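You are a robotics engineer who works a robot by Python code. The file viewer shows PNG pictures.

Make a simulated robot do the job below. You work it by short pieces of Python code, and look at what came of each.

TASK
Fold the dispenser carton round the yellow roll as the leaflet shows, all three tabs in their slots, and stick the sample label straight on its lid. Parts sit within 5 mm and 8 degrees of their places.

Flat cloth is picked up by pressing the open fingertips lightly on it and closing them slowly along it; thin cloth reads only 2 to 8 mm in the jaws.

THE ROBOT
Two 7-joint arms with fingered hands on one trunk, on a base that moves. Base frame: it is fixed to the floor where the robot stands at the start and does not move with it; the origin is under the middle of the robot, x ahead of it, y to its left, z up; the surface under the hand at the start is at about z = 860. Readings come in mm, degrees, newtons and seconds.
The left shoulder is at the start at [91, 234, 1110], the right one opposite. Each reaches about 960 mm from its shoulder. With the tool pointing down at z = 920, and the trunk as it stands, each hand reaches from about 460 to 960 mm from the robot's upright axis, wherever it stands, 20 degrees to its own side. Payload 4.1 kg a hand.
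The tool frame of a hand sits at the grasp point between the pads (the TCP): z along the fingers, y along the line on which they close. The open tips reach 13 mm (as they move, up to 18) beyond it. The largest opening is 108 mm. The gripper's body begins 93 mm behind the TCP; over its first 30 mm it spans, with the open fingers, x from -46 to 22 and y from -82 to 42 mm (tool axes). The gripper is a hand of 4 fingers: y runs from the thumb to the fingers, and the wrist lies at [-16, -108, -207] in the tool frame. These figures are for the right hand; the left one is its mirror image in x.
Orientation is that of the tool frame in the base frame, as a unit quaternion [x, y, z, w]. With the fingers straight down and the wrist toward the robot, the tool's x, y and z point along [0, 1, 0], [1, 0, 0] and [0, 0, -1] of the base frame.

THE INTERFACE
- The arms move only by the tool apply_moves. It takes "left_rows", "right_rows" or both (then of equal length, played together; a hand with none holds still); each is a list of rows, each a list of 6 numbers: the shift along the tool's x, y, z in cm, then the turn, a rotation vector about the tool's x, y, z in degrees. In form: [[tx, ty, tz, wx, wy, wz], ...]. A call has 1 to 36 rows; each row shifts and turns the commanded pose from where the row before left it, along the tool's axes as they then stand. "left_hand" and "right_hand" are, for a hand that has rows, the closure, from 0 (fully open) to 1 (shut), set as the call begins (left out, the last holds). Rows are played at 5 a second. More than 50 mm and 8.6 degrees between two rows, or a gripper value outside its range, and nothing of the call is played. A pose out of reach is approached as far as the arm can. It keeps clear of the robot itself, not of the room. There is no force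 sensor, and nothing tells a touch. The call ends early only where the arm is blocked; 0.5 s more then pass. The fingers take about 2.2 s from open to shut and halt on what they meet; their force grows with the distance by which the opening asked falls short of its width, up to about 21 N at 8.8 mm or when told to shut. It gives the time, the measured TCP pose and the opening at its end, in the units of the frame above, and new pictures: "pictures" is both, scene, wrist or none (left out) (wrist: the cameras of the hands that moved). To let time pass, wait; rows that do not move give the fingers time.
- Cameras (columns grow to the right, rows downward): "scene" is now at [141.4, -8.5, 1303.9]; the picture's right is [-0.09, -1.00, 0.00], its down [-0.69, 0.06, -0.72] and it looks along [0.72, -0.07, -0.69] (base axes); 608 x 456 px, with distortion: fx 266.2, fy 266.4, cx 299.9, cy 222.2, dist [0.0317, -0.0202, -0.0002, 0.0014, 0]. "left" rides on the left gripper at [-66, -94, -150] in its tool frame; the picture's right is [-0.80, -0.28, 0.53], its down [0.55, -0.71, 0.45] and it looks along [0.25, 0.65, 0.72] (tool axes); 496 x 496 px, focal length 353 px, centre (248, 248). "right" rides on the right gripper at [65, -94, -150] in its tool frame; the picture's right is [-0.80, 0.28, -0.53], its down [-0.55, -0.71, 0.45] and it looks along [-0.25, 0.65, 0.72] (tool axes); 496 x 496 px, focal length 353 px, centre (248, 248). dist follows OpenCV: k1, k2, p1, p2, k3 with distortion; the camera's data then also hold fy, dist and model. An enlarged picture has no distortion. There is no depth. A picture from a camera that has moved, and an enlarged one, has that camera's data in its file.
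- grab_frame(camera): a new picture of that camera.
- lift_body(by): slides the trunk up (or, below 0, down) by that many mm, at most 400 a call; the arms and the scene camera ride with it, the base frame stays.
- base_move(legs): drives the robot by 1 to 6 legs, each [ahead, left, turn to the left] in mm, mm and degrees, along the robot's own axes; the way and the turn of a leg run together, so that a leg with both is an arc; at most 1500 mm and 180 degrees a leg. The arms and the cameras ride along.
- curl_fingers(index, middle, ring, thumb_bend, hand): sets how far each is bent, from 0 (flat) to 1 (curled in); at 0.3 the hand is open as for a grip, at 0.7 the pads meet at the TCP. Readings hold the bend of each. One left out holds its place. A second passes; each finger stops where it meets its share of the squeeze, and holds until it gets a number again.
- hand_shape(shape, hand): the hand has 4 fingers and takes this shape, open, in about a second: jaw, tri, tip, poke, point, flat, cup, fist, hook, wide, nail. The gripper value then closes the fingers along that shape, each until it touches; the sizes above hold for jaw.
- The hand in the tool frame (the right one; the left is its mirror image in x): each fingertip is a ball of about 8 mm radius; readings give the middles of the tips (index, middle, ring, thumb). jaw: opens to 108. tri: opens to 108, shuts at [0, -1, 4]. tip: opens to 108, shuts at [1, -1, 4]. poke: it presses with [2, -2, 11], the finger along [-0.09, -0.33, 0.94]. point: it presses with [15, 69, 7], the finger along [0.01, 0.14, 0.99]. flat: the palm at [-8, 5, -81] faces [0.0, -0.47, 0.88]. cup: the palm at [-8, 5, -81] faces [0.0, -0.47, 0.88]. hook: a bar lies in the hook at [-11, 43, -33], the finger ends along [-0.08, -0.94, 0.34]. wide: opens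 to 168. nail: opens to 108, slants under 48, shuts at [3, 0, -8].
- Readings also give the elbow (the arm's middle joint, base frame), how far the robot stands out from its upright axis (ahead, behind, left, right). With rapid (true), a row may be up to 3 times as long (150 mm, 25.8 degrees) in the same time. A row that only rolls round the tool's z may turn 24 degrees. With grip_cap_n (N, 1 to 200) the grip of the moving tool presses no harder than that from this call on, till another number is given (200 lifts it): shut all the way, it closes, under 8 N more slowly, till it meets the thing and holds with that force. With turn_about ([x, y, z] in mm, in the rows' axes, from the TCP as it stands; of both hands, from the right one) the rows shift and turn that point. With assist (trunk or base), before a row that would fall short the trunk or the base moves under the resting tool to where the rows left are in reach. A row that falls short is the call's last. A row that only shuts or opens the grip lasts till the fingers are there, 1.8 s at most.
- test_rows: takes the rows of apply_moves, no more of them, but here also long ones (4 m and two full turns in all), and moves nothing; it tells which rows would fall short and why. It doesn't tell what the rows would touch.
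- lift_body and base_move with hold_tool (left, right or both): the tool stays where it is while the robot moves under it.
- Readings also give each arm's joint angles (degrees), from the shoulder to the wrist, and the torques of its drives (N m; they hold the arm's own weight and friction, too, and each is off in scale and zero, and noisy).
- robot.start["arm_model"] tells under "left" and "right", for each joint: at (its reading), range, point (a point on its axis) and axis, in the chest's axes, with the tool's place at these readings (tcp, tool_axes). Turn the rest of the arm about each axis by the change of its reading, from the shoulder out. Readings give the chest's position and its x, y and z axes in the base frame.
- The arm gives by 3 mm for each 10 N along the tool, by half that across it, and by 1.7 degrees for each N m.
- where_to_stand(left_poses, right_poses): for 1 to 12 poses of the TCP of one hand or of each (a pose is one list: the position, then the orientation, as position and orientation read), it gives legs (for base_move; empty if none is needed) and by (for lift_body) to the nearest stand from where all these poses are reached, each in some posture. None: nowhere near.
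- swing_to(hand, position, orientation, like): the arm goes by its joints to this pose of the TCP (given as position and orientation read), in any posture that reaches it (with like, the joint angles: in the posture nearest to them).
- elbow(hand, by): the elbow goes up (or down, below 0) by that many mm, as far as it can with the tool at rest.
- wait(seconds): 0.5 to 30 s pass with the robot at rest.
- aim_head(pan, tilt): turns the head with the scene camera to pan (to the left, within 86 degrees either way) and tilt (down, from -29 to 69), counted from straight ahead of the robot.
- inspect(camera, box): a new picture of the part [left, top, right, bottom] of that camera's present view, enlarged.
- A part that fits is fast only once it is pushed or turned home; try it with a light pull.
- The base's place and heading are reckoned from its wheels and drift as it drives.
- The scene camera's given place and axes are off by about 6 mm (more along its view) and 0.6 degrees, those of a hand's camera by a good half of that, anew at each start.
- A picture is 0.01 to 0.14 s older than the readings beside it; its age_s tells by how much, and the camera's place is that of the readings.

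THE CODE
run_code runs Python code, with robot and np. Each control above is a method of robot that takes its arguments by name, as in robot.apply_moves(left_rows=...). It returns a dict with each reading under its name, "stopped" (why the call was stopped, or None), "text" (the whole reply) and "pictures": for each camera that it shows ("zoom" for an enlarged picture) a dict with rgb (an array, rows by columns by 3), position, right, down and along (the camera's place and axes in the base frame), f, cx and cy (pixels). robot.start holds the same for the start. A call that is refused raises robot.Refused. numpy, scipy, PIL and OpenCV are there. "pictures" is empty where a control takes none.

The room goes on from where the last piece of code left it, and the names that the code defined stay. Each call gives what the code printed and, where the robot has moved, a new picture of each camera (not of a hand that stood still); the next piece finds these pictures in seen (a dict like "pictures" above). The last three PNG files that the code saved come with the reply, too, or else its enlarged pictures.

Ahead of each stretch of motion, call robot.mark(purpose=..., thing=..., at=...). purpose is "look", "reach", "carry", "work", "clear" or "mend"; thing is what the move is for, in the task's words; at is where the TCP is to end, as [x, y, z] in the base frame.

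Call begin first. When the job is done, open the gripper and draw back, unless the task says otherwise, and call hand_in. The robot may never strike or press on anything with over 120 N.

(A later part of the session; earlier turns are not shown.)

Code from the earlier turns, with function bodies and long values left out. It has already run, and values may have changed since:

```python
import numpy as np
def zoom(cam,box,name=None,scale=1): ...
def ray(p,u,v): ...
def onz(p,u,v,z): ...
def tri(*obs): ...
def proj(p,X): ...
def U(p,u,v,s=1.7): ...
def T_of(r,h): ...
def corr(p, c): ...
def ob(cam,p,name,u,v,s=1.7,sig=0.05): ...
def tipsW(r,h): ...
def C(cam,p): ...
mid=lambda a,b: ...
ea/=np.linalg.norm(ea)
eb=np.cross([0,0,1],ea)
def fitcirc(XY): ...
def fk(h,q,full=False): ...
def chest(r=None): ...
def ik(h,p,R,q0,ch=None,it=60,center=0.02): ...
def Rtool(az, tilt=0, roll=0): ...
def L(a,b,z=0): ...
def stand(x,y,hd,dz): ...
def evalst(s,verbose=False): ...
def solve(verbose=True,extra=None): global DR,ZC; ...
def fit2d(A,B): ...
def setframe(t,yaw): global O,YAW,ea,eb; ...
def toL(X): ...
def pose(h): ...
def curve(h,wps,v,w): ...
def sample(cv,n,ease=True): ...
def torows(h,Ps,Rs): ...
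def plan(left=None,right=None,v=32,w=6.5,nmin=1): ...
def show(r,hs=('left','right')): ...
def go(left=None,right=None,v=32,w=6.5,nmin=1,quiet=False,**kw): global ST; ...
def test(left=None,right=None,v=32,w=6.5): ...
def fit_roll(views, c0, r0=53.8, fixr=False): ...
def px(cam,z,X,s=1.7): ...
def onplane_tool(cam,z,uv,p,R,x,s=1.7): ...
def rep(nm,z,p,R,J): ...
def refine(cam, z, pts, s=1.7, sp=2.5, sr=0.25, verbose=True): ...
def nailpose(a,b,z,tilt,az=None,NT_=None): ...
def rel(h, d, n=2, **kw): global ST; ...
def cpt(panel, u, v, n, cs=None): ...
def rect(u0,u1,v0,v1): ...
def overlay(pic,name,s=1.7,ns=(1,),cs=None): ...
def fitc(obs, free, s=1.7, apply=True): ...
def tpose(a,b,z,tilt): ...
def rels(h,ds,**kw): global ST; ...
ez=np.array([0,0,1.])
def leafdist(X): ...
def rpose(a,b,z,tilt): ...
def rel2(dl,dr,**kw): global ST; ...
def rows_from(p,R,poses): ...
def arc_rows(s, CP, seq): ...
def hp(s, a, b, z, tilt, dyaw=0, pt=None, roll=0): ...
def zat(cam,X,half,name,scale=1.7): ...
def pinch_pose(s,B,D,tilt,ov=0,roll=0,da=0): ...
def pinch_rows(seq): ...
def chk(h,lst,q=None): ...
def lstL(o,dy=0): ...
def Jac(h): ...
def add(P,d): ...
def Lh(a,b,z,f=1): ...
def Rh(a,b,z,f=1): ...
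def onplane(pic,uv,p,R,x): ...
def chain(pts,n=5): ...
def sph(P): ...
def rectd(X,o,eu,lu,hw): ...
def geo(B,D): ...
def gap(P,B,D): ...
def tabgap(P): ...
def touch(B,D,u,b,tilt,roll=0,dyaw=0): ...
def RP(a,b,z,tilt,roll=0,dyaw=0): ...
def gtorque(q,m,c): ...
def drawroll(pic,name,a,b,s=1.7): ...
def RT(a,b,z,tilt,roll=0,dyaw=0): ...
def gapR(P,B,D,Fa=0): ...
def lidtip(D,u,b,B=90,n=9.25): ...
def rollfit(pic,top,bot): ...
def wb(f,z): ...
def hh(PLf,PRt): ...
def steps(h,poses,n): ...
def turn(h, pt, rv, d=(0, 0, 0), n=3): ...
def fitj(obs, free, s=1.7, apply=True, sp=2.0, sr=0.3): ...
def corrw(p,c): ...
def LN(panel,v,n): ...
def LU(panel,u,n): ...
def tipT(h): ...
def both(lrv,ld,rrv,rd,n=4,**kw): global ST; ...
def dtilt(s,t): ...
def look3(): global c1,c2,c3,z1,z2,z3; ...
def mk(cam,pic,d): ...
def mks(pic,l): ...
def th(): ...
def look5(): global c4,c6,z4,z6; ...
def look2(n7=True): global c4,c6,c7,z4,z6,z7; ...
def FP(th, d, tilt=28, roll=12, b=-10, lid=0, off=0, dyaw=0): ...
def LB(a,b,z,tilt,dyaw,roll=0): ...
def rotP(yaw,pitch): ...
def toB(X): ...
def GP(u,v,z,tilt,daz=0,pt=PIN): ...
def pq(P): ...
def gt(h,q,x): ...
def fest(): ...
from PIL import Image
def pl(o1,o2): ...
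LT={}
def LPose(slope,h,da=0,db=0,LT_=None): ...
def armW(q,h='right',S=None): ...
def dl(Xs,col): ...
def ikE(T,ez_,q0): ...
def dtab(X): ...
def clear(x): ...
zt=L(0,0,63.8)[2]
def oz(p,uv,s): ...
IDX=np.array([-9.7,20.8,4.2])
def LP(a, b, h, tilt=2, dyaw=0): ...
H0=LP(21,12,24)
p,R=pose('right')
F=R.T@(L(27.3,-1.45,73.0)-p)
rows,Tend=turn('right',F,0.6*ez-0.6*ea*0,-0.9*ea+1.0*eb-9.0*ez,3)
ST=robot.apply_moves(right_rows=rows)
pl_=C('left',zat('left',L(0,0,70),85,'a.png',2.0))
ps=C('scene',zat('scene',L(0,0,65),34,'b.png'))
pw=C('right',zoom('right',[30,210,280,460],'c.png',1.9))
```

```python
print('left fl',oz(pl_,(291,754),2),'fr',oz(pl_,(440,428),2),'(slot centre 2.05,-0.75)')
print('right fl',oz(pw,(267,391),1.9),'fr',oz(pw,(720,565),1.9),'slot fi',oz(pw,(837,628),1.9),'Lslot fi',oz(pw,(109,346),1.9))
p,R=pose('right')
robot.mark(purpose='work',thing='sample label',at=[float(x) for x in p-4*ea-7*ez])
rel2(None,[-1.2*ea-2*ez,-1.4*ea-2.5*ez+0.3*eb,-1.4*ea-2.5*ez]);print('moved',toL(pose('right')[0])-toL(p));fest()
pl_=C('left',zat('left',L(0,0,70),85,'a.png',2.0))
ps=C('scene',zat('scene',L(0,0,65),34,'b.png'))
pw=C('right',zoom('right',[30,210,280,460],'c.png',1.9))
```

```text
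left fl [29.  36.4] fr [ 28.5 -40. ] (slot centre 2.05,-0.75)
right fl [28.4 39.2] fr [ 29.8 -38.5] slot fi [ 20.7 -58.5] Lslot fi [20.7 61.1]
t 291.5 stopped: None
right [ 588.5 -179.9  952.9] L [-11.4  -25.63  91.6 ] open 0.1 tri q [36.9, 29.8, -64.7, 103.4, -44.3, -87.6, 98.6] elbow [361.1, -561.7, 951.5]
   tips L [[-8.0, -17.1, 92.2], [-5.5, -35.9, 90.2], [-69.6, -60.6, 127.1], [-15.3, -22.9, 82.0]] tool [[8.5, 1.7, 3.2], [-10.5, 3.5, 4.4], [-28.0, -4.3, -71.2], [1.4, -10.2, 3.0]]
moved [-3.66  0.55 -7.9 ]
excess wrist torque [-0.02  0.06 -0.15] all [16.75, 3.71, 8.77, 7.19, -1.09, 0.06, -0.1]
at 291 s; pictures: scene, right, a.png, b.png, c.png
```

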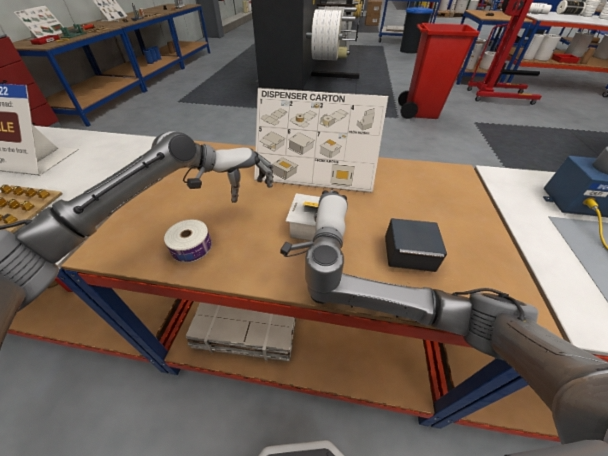

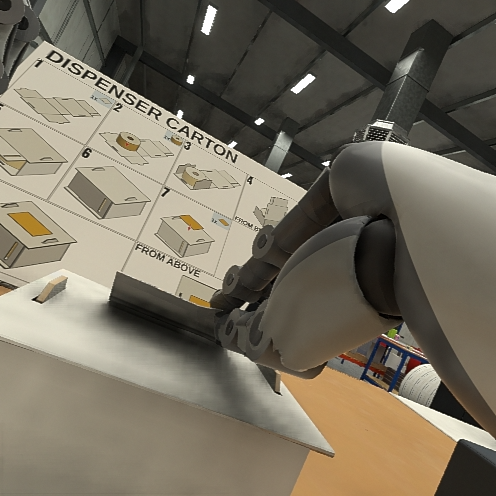

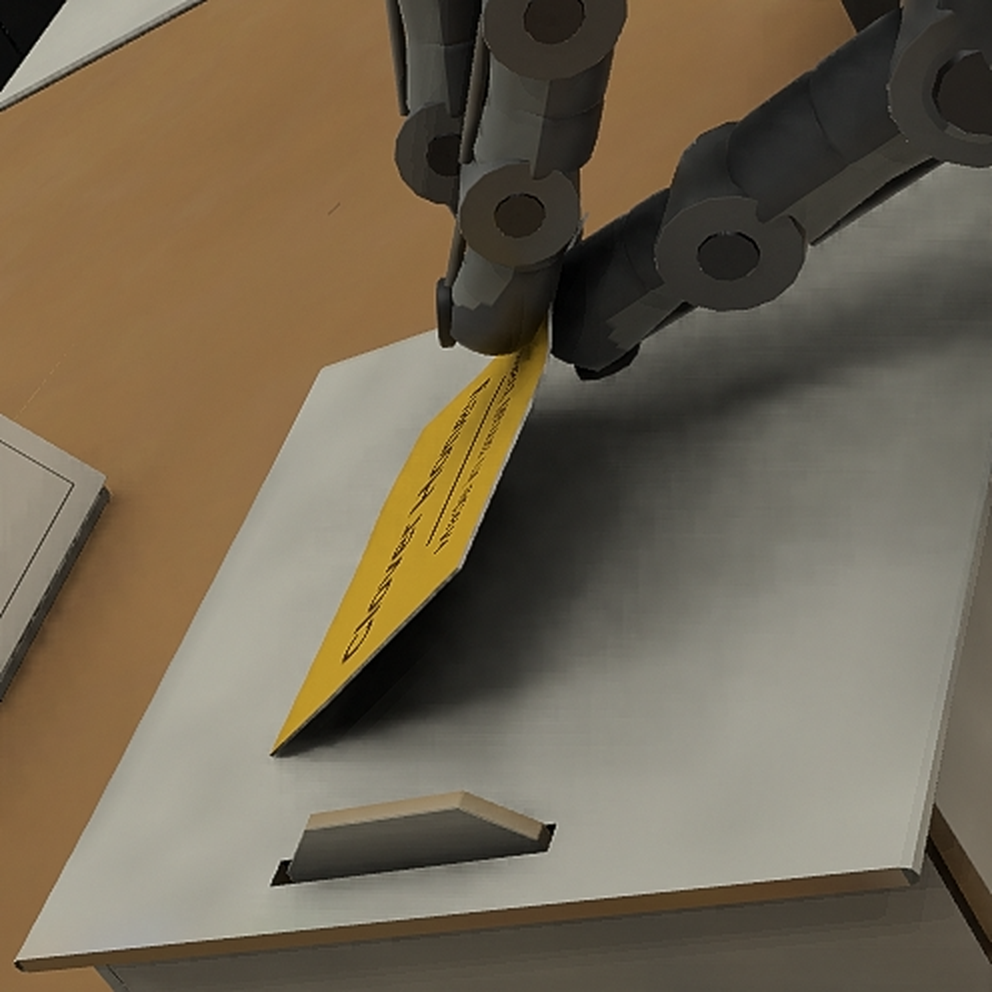

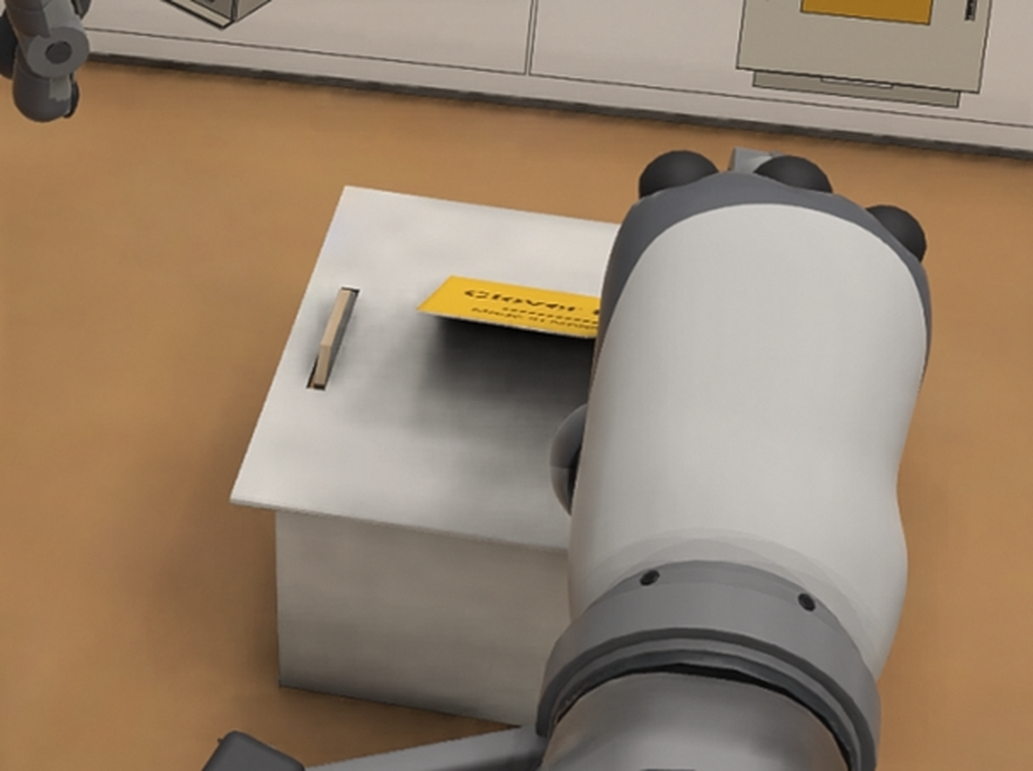

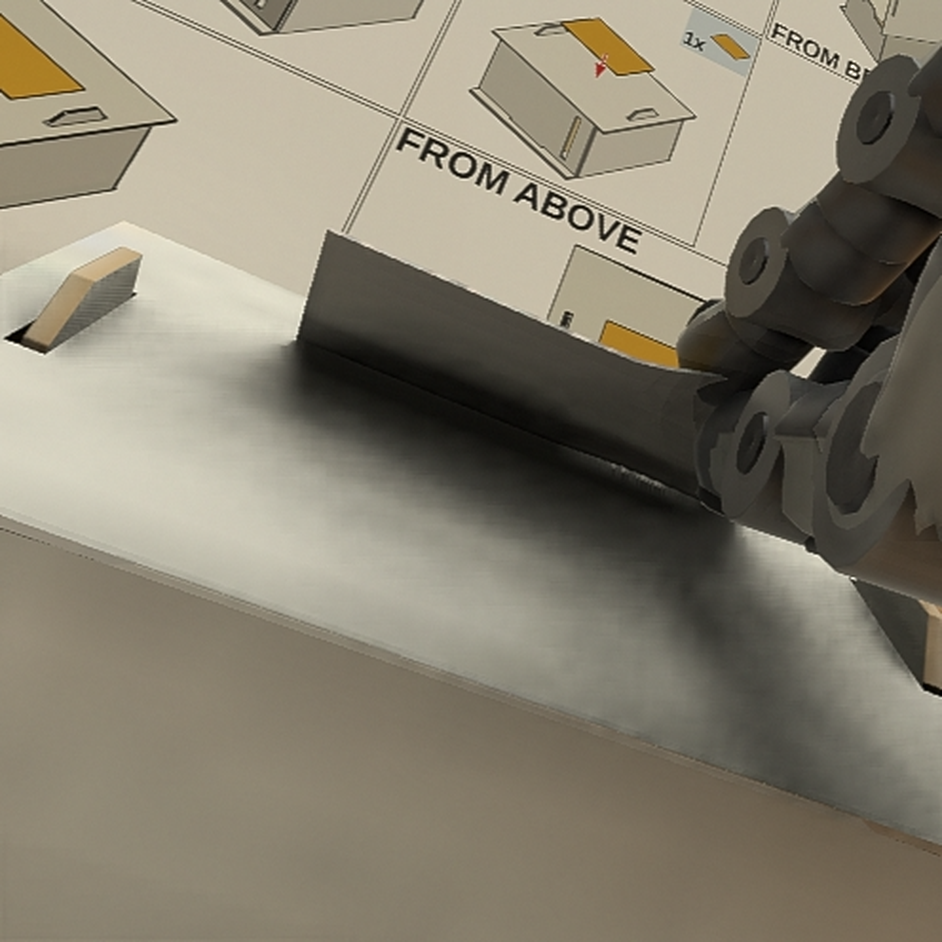

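```python
print('left fl',oz(pl_,(271,754),2),'fr',oz(pl_,(420,433),2),'(slot centre 2.05,-0.75)')
p,R=pose('right')
robot.mark(purpose='work',thing='sample label',at=[float(x) for x in p-5.6*ea-5*ez])
rel2(None,[-2.4*ea-1*ez+0.4*eb,-2*ea-2*ez+0.3*eb,-1.4*ea-2*ez]);print('moved',toL(pose('right')[0])-toL(p));fest();print(clear(np.array(ST['right_joint angles'],float)))
pl_=C('left',zat('left',L(0,0,70),85,'a.png',2.0))
ps=C('scene',zat('scene',L(0,0,65),34,'b.png'))
pw=C('right',zoom('right',[30,210,280,460],'c.png',1.9))
```

```text
left fl [32.8 35.5] fr [ 32.4 -40.4] (slot centre 2.05,-0.75)
t 292.6 stopped: None
right [ 582.5 -179.6  948.5] L [-17.34 -24.77  87.2 ] open 0.1 tri q [36.3, 29.5, -65.0, 103.6, -45.2, -88.0, 98.6] elbow [357.5, -562.1, 948.2]
   tips L [[-13.9, -16.2, 87.8], [-11.5, -35.1, 85.8], [-75.9, -59.3, 122.5], [-21.2, -22.1, 77.6]] tool [[8.5, 1.7, 3.2], [-10.5, 3.5, 4.4], [-28.0, -4.3, -71.2], [1.4, -10.2, 3.0]]
moved [-5.94  0.87 -4.4 ]
excess wrist torque [-0.07  0.05 -0.19] all [16.37, 3.98, 8.62, 7.45, -1.14, 0.05, -0.14]
(np.float64(26.5), np.float64(38.5), 944)
at 293 s; pictures: scene, right, a.png, b.png, c.png
```

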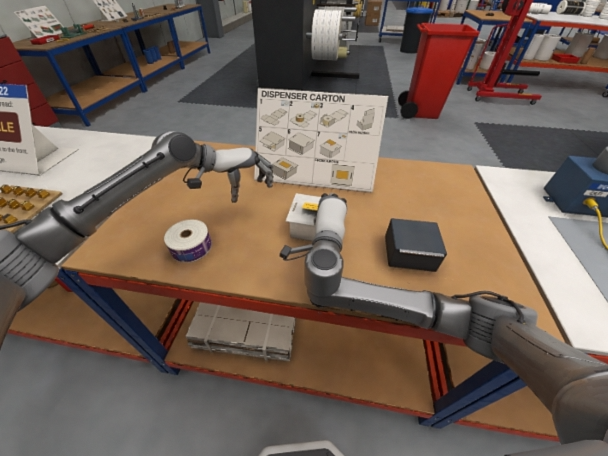

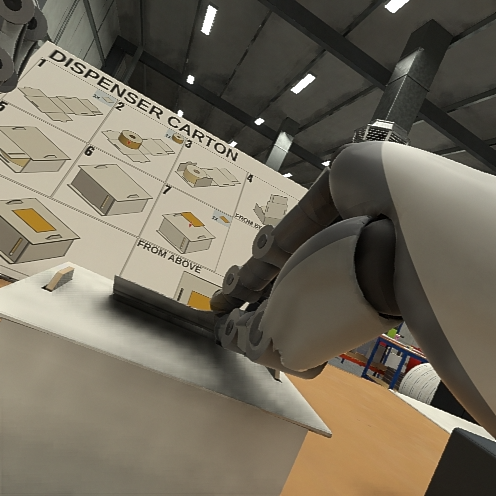

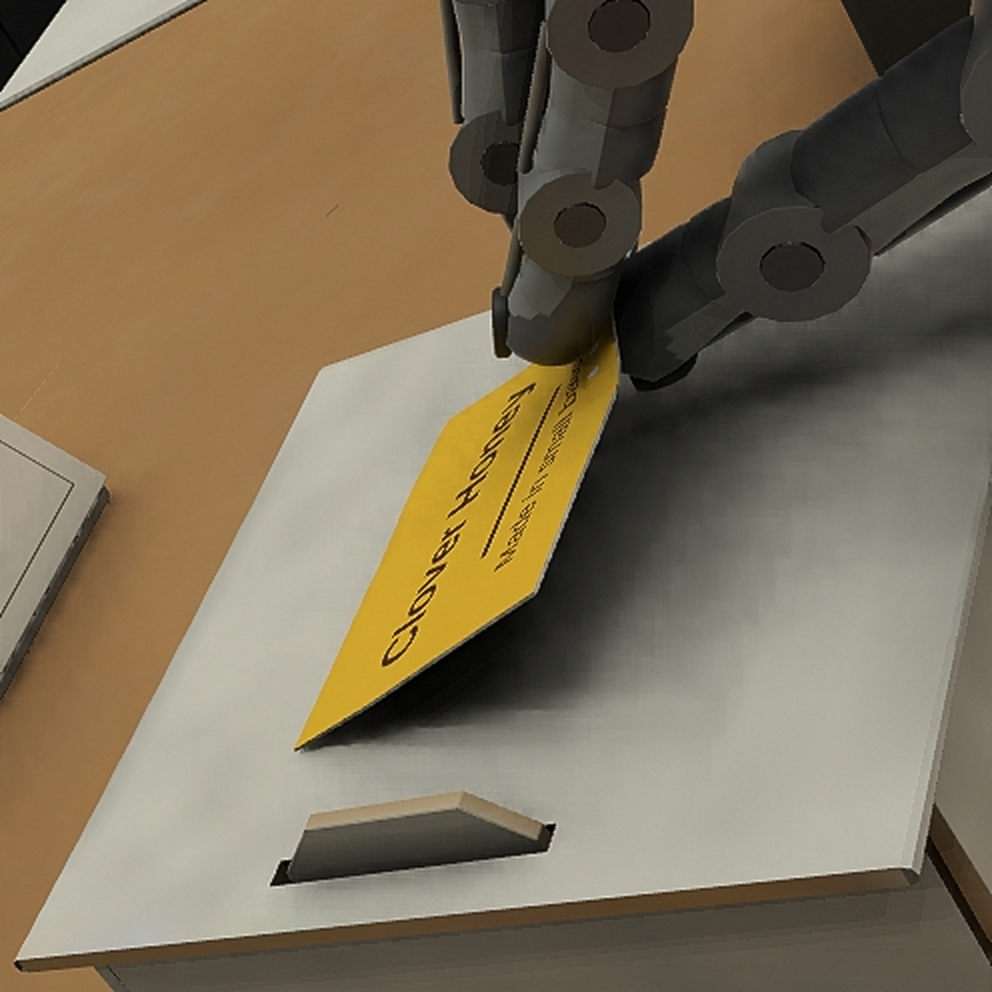

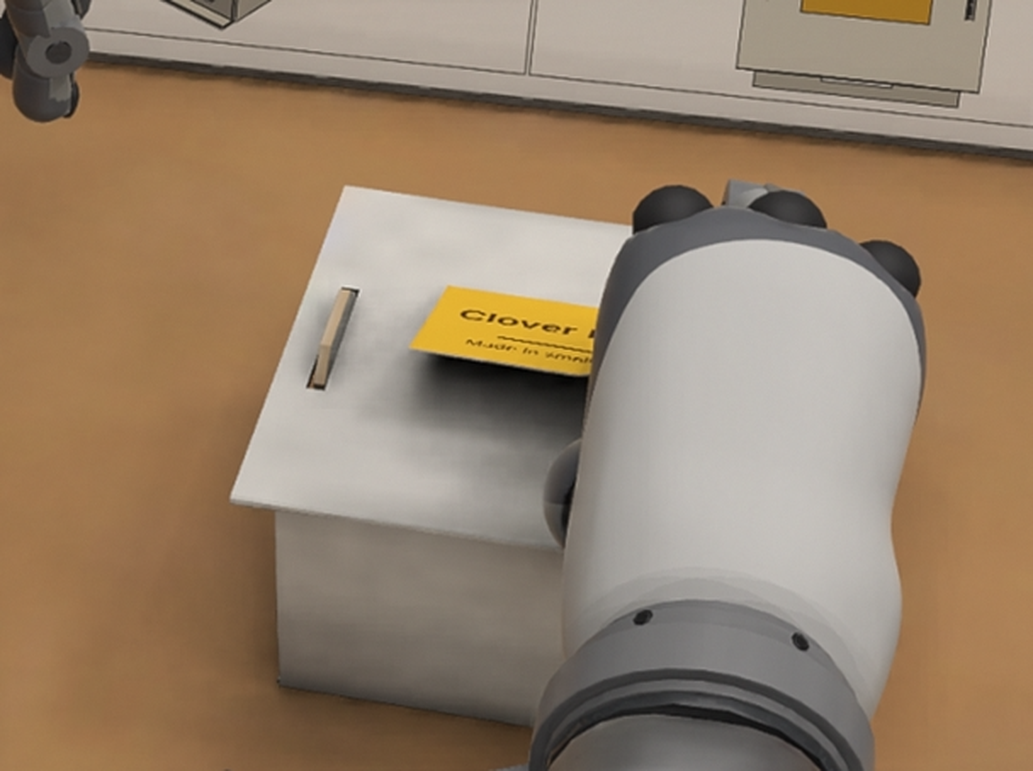

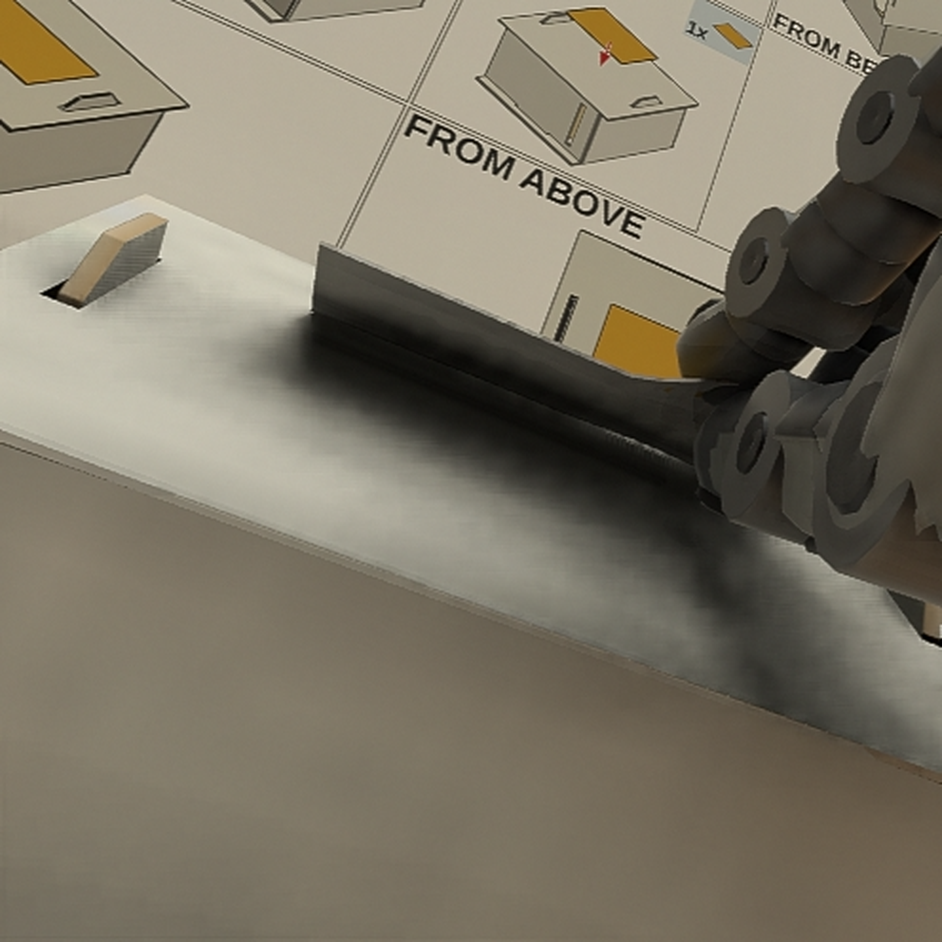

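```python
print('left fl',oz(pl_,(294,750),2),'fr',oz(pl_,(449,421),2),'(slot centre 2.05,-0.75)')
print('scene fl',oz(ps,(446,286),1.7),'slot far inner',oz(ps,(359,290),1.7),'near outer',oz(ps,(307,388),1.7))
H1=LP(22,60,36,8,8);H0=LP(20,4,14,0,0)
robot.mark(purpose='reach',thing='sample label',at=[float(x) for x in H0[0]])
go(left=[H1,H0],v=22,w=6.5)
pl_=C('left',zat('left',L(10,0,70),95,'a.png',2.0))
ps=C('scene',zat('scene',L(0,0,65),34,'b.png'))
pw=C('right',zoom('right',[30,170,280,420],'c.png',1.9))
```

```text
left fl [28.8 35.5] fr [ 27.3 -41.5] (slot centre 2.05,-0.75)
scene fl [25.8 37.9] slot far inner [19.3 59.4] near outer [-20.4  63.8]
t 295.8 stopped: None
left [ 626.6 -125.8  953.3] L [31.64 24.62 92.  ] open 89.7 fingers q [81.7, 10.3, -51.0, 39.8, 100.1, -81.0, -67.2] elbow [282.2, 3.8, 1178.8]
   tips L [[22.1, 3.8, 87.9], [41.5, 3.8, 87.6], [57.9, 19.0, 93.7], [41.1, 107.1, 100.3]] tool [[-9.7, 20.8, 4.2], [9.7, 20.9, 4.5], [26.2, 5.8, -1.7], [9.9, -82.4, -8.6]]
   err left [1.95 0.01 2.  ] [-0.23 -0.01  0.31] rows 10
at 296 s; pictures: scene, left, a.png, b.png, c.png
```

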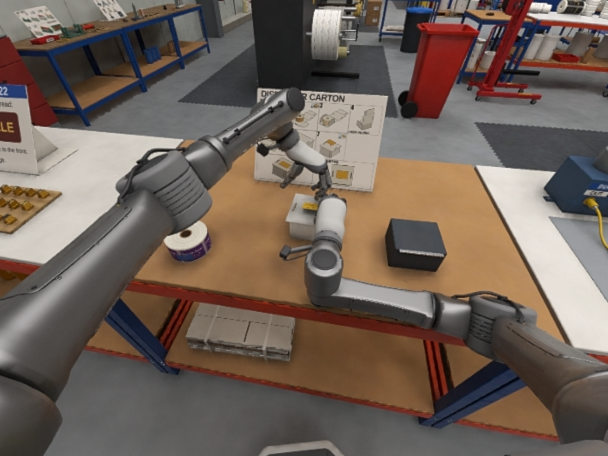

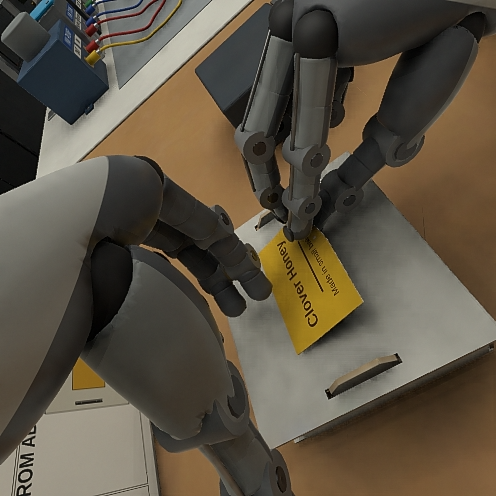

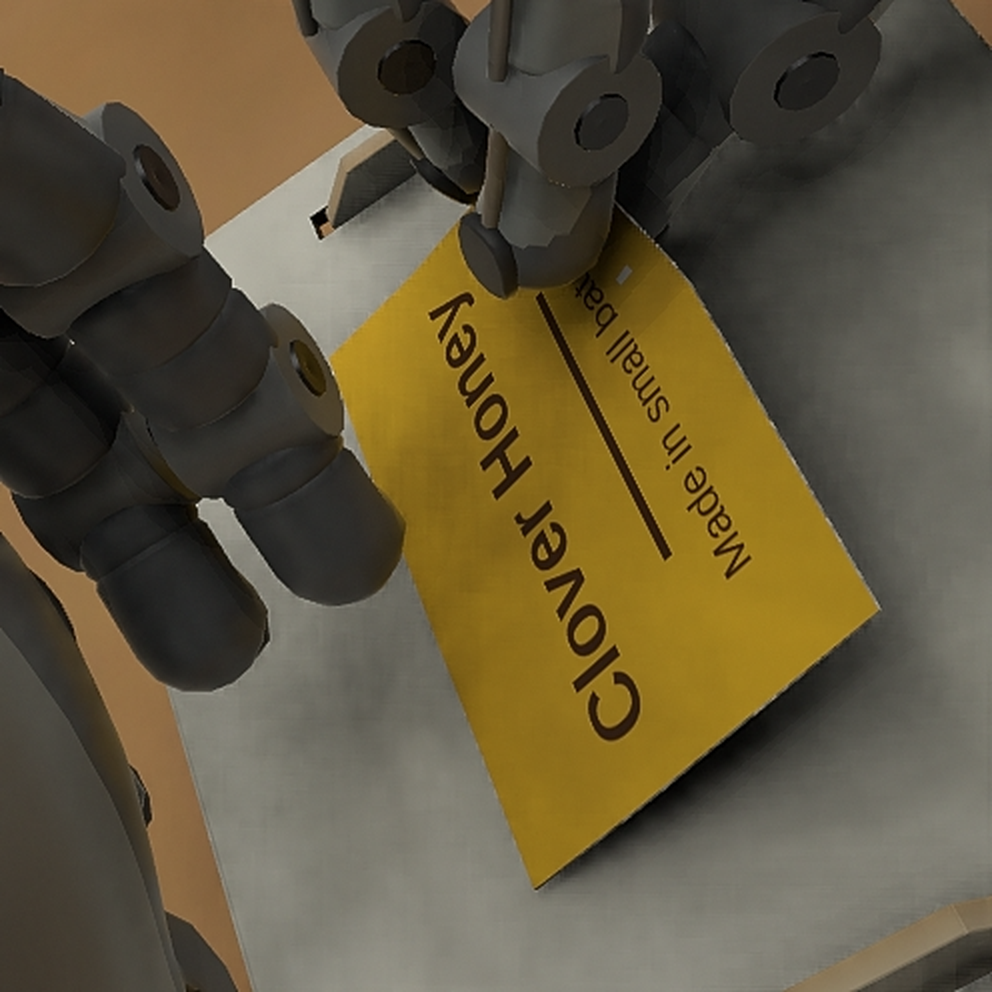

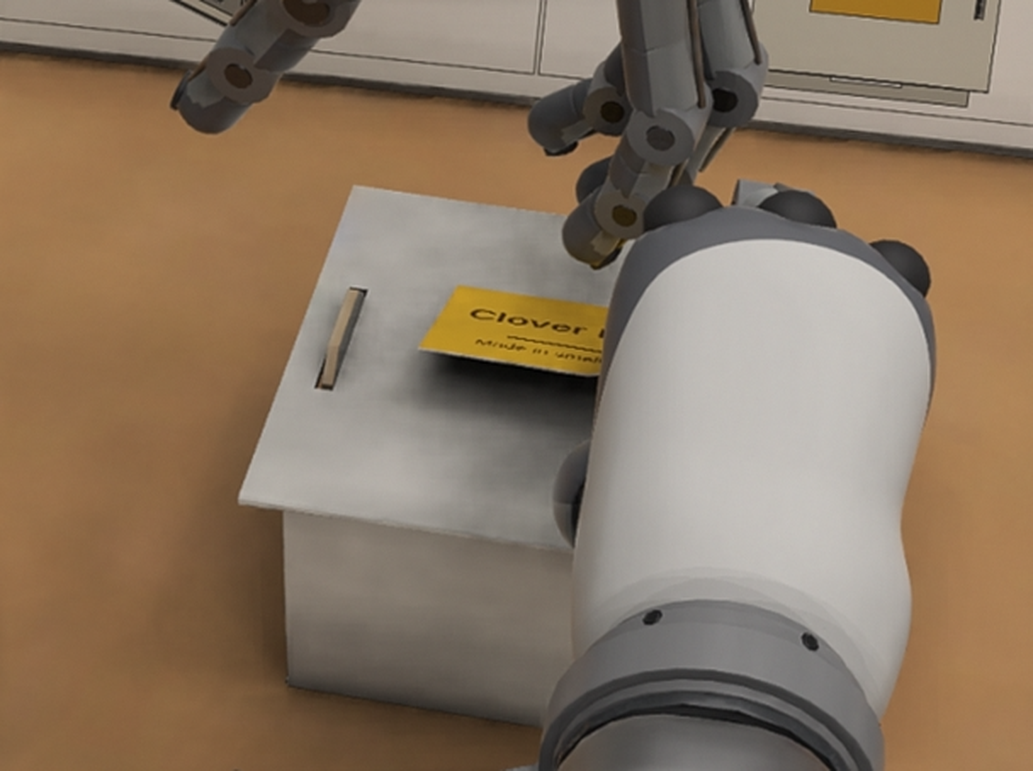

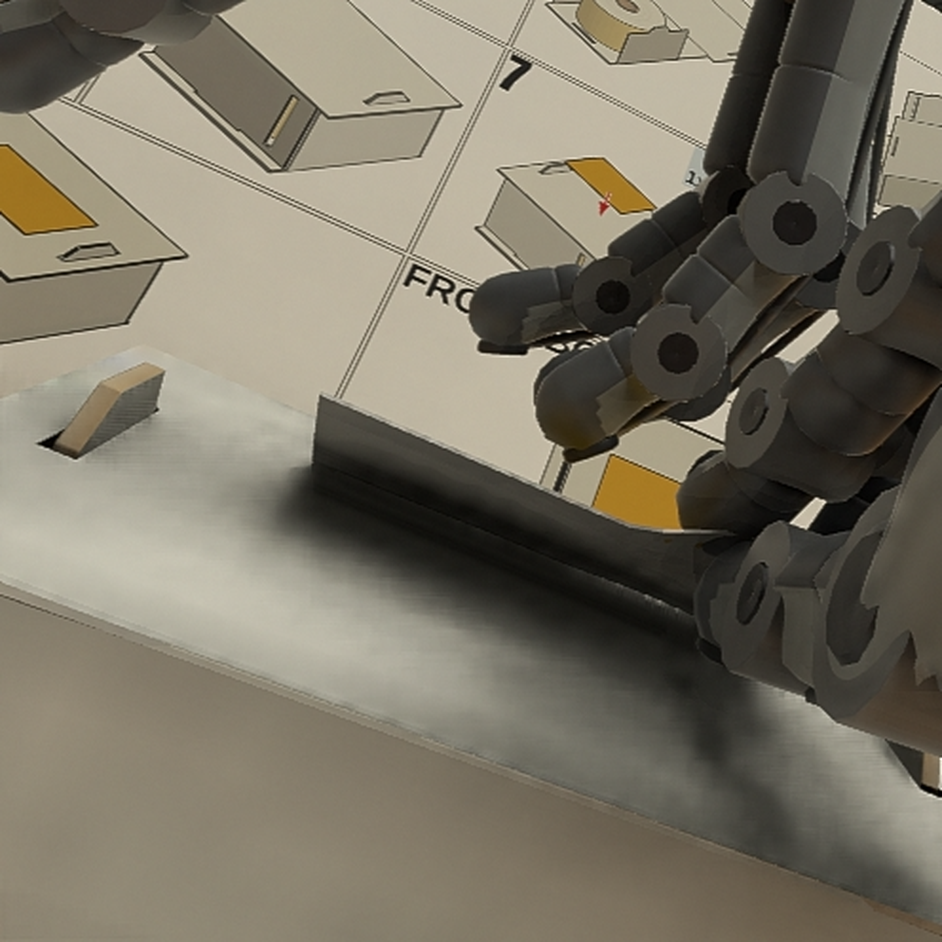

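```python
p,R=pose('left');tq0=np.array(ST['left_joint torques'])
robot.mark(purpose='work',thing='sample label',at=[float(x) for x in p-3.4*ea-16.3*ez])
rel2([-2.6*ea-6*ez,-0.8*ea-4.5*ez,-3.3*ez,-2.5*ez],None);print('moved',toL(pose('left')[0])-toL(p),'dtq',np.round(np.array(ST['left_joint torques'])-tq0,2));fest()
pl_=C('left',zat('left',L(5,0,66),110,'a.png',2.0))
ps=C('scene',zat('scene',L(0,0,65),34,'b.png'))
pw=C('right',zoom('right',[80,220,260,400],'c.png',1.9))
```

```text
t 297.1 stopped: None
left [ 621.9 -128.3  936.4] L [26.73 22.58 75.1 ] open 89.1 fingers q [79.9, 10.6, -51.2, 41.6, 99.4, -79.9, -66.9] elbow [278.9, 13.7, 1164.2]
   tips L [[17.6, 2.7, 70.6], [36.6, 2.0, 71.1], [52.9, 16.9, 76.9], [36.3, 105.0, 83.4]] tool [[-9.2, 19.8, 4.6], [9.8, 20.6, 4.1], [26.2, 5.8, -1.7], [9.9, -82.4, -8.6]]
moved [ -4.92  -2.04 -16.9 ] dtq [-3.32  0.01 -1.12 -0.45 -0.1   0.05  0.12]
excess wrist torque [-0.21  0.19 -0.07] all [16.99, 3.32, 8.6, 7.35, -1.28, 0.19, -0.02]
at 297 s; pictures: scene, left, a.png, b.png, c.png
```

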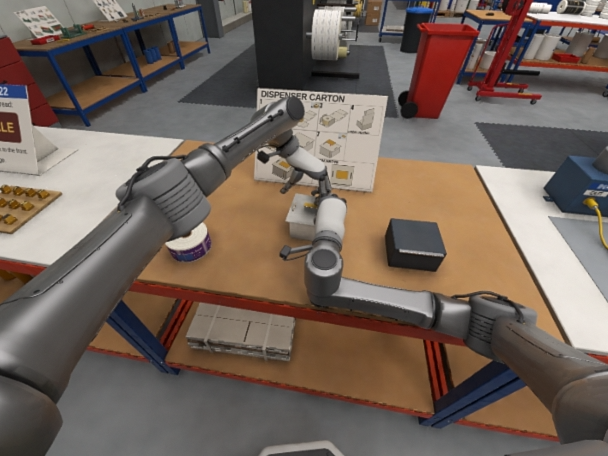

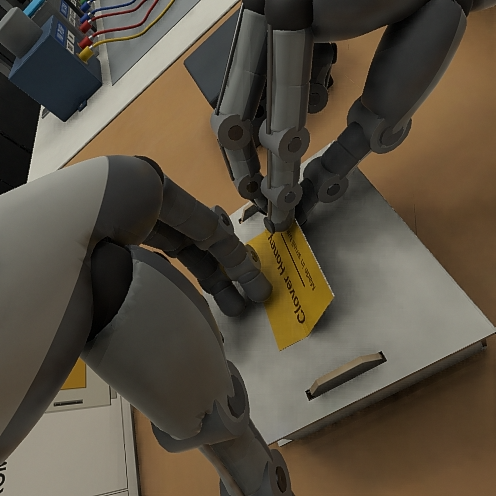

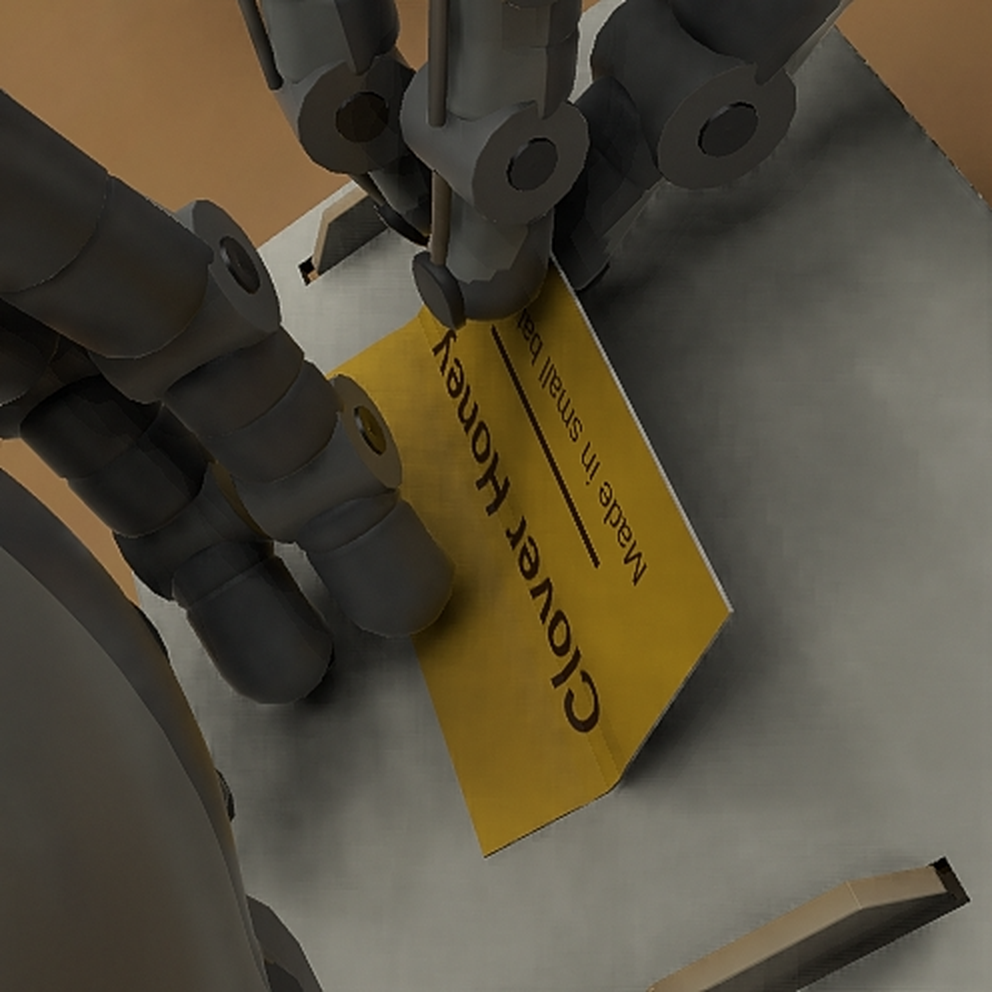

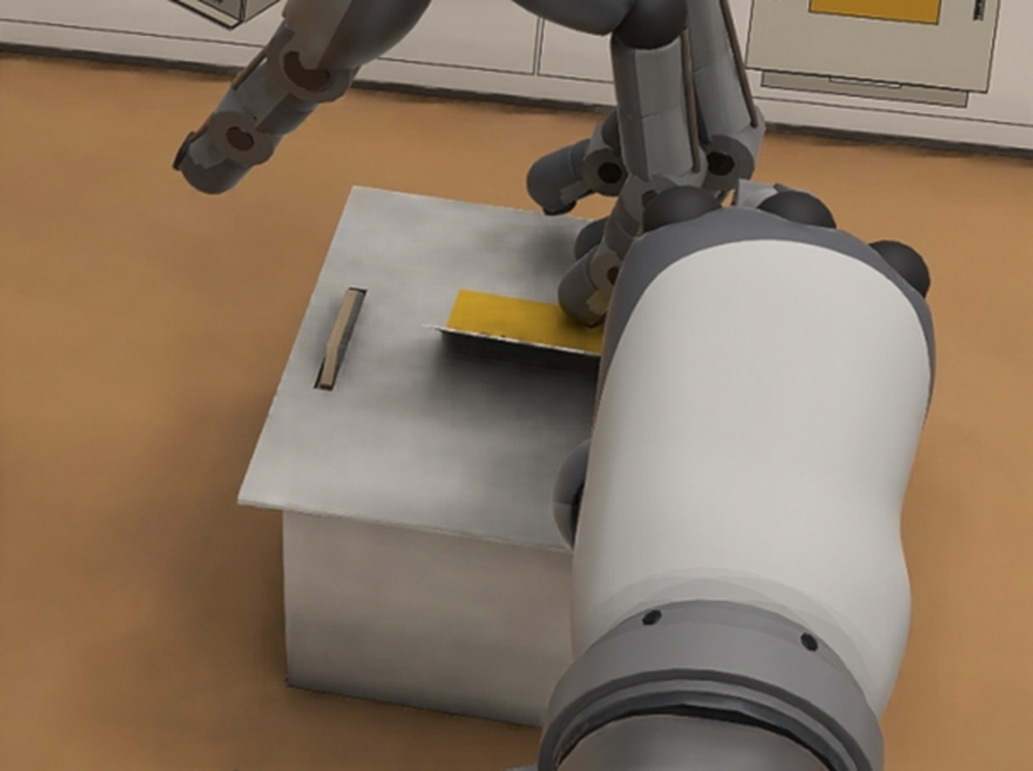

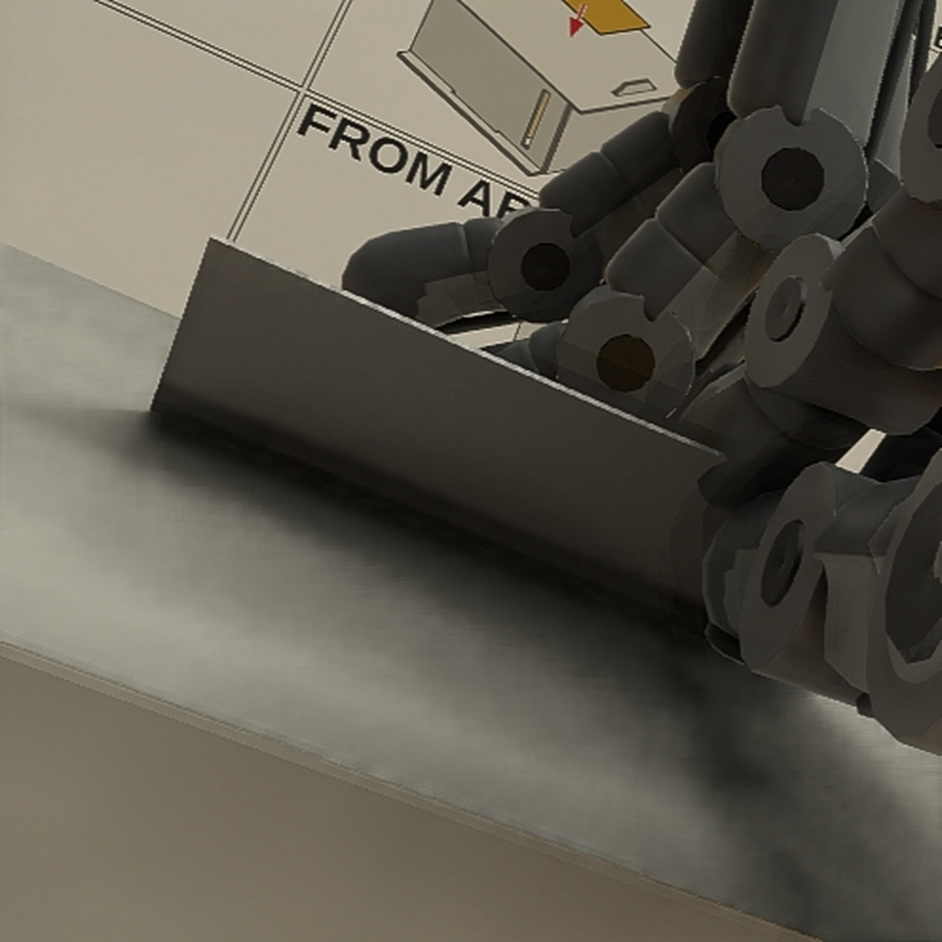

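```python
print('scene fl',oz(ps,(460,290),1.7),'slot far inner',oz(ps,(367,290),1.7),'near outer',oz(ps,(315,388),1.7))
print('left fl',oz(pl_,(485,856),2),'Lslot near inner',oz(pl_,(946,856),2),'Rslot far inner',oz(pl_,(307,285),2),'hinge l',oz(pl_,(612,791),2),'hinge r',oz(pl_,(418,315),2))
p,R=pose('right')
robot.mark(purpose='clear',thing='sample label',at=[float(x) for x in p-75*ea+32*ez-10*eb])
ST=robot.apply_moves(right_rows=[[0,0,0,0,0,0]],right_hand=0.91);show(ST,['right'])
rel2(None,[-5*ea+0.5*ez,-8*ea+0.5*ez,-12*ea+2*ez,-18*ea+8*ez-3*eb,-20*ea+12*ez-4*eb,-12*ea+9*ez-3*eb])
pl_=C('left',zat('left',L(0,0,66),120,'a.png',2.0))
ps=C('scene',zat('scene',L(0,0,65),34,'b.png'))
pw=C('right',zat('right',L(0,0,66),90,'c.png',1.9))
```

```text
scene fl [24.7 36.1] slot far inner [19.5 59.5] near outer [-20.2  63.8]
left fl [25.  35.7] Lslot near inner [-20.   59.6] Rslot far inner [ 19.4 -58.2] hinge l [ 8.1 36.6] hinge r [  5.5 -40. ]
t 299.4 stopped: None
right [ 583.2 -181.4  948.8] L [-16.82 -26.63  87.5 ] open 12.5 tri q [36.2, 29.4, -65.1, 103.6, -45.2, -88.0, 98.6] elbow [355.9, -561.5, 946.4]
   tips L [[-5.6, -18.7, 97.6], [-6.0, -37.1, 93.4], [-68.0, -59.5, 114.2], [-23.7, -24.2, 71.7]] tool [[9.0, 14.0, 3.7], [-9.8, 12.3, 3.9], [-27.5, -6.8, -60.1], [0.3, -16.8, 4.3]]
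t 301.3 stopped: None
right [ 508.6 -195.1  980.2] L [-92.38 -33.21 118.9 ] open 14.7 tri q [33.9, 28.0, -67.5, 116.3, -49.2, -98.2, 90.3] elbow [341.1, -560.4, 931.8]
   tips L [[-81.1, -25.3, 129.0], [-81.6, -43.7, 124.8], [-143.5, -66.1, 145.6], [-101.5, -31.6, 103.7]] tool [[9.0, 14.0, 3.7], [-9.8, 12.3, 3.9], [-27.5, -6.8, -60.1], [-0.4, -17.7, 2.1]]
at 301 s; pictures: scene, right, a.png, b.png, c.png
```

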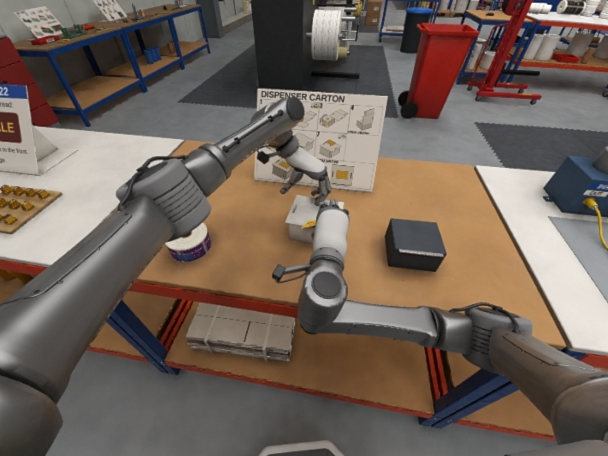

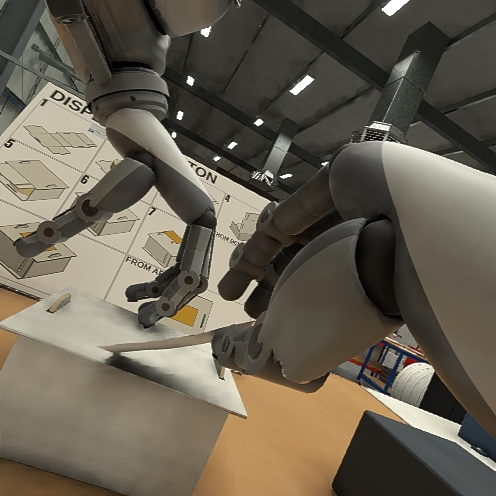

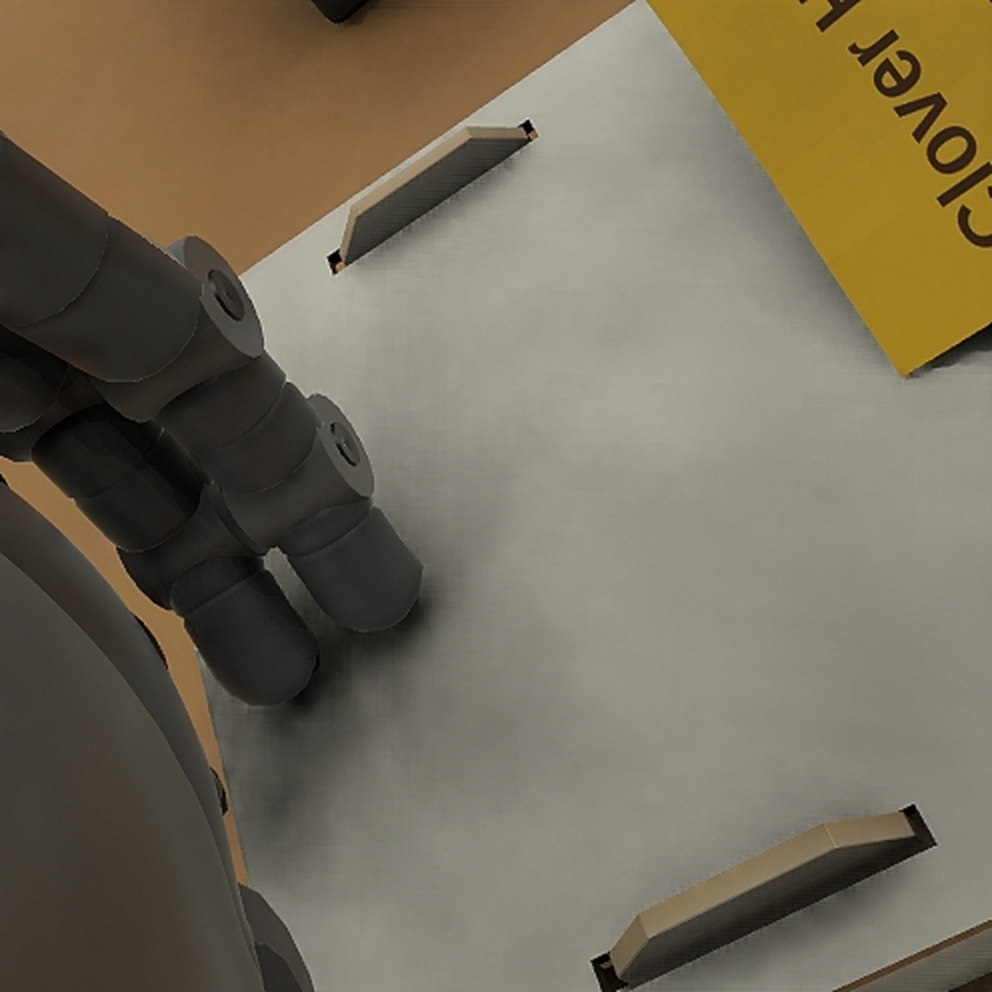

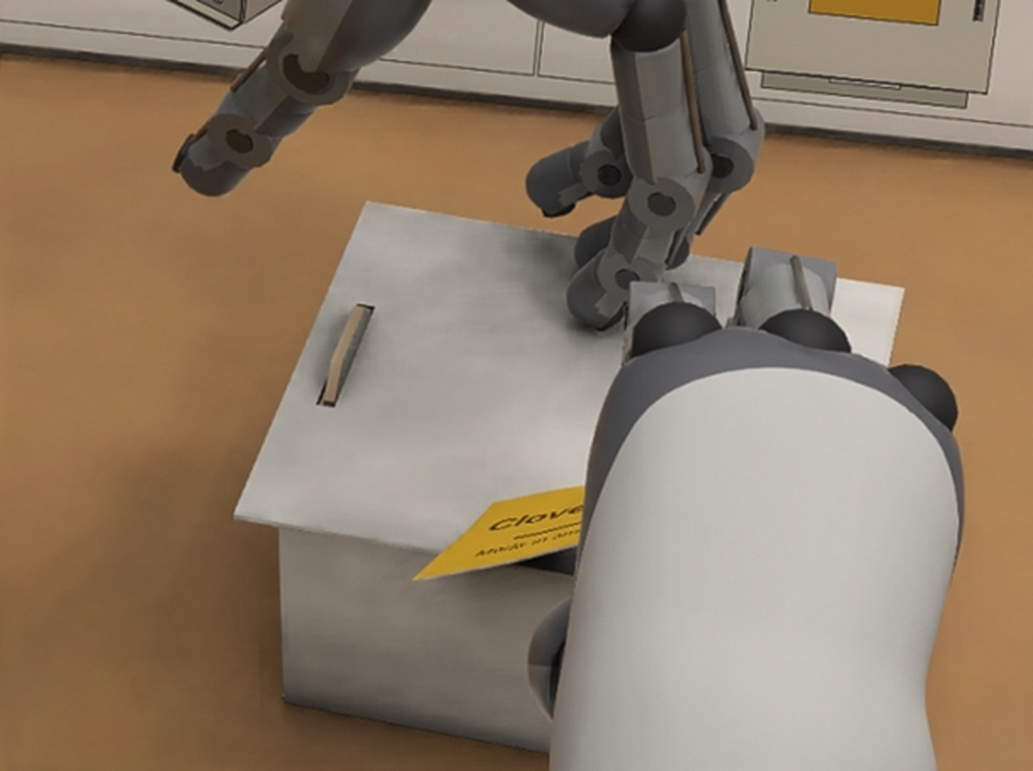

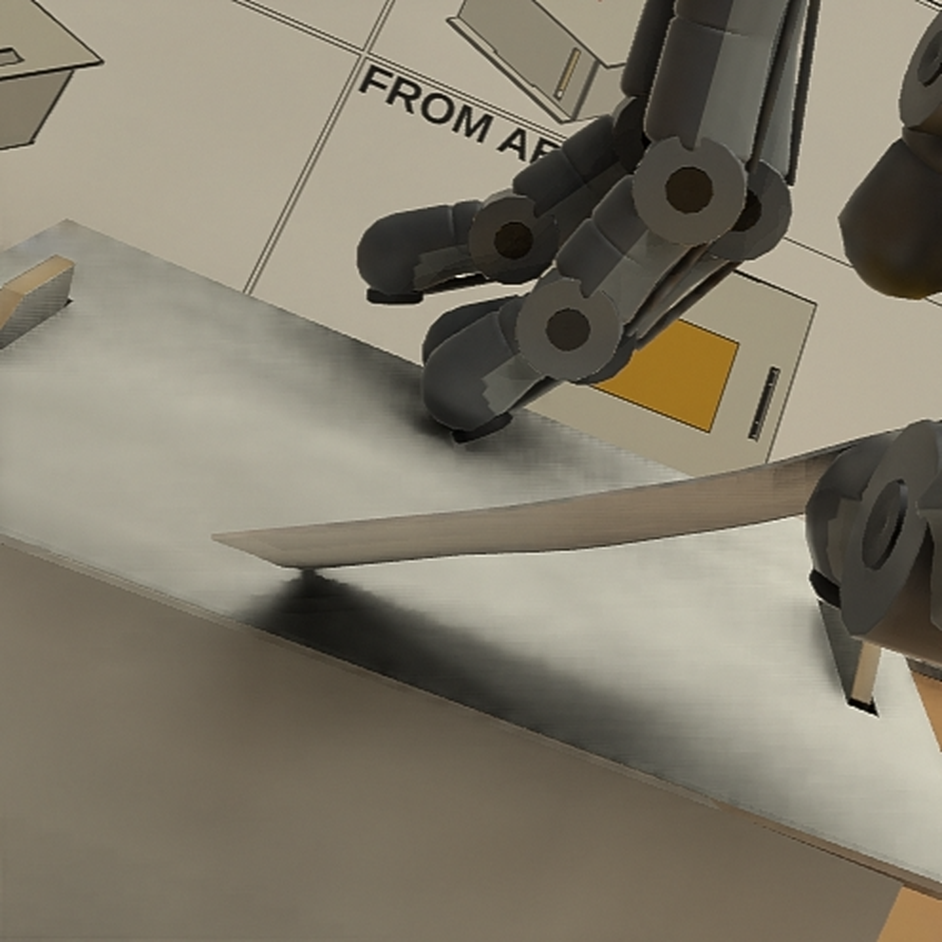

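```python
g=robot.grab_frame(camera='left')['pictures']['left'];Image.fromarray(g['rgb']).resize((992,992),Image.LANCZOS).save('a.png')
pl2=C('left',zoom('left',[300,60,496,256],'b.png',2.0))
pw2=C('right',zoom('right',[180,270,290,380],'c.png',1.9))
```

```text
at 301 s; pictures: a.png, b.png, c.png
```

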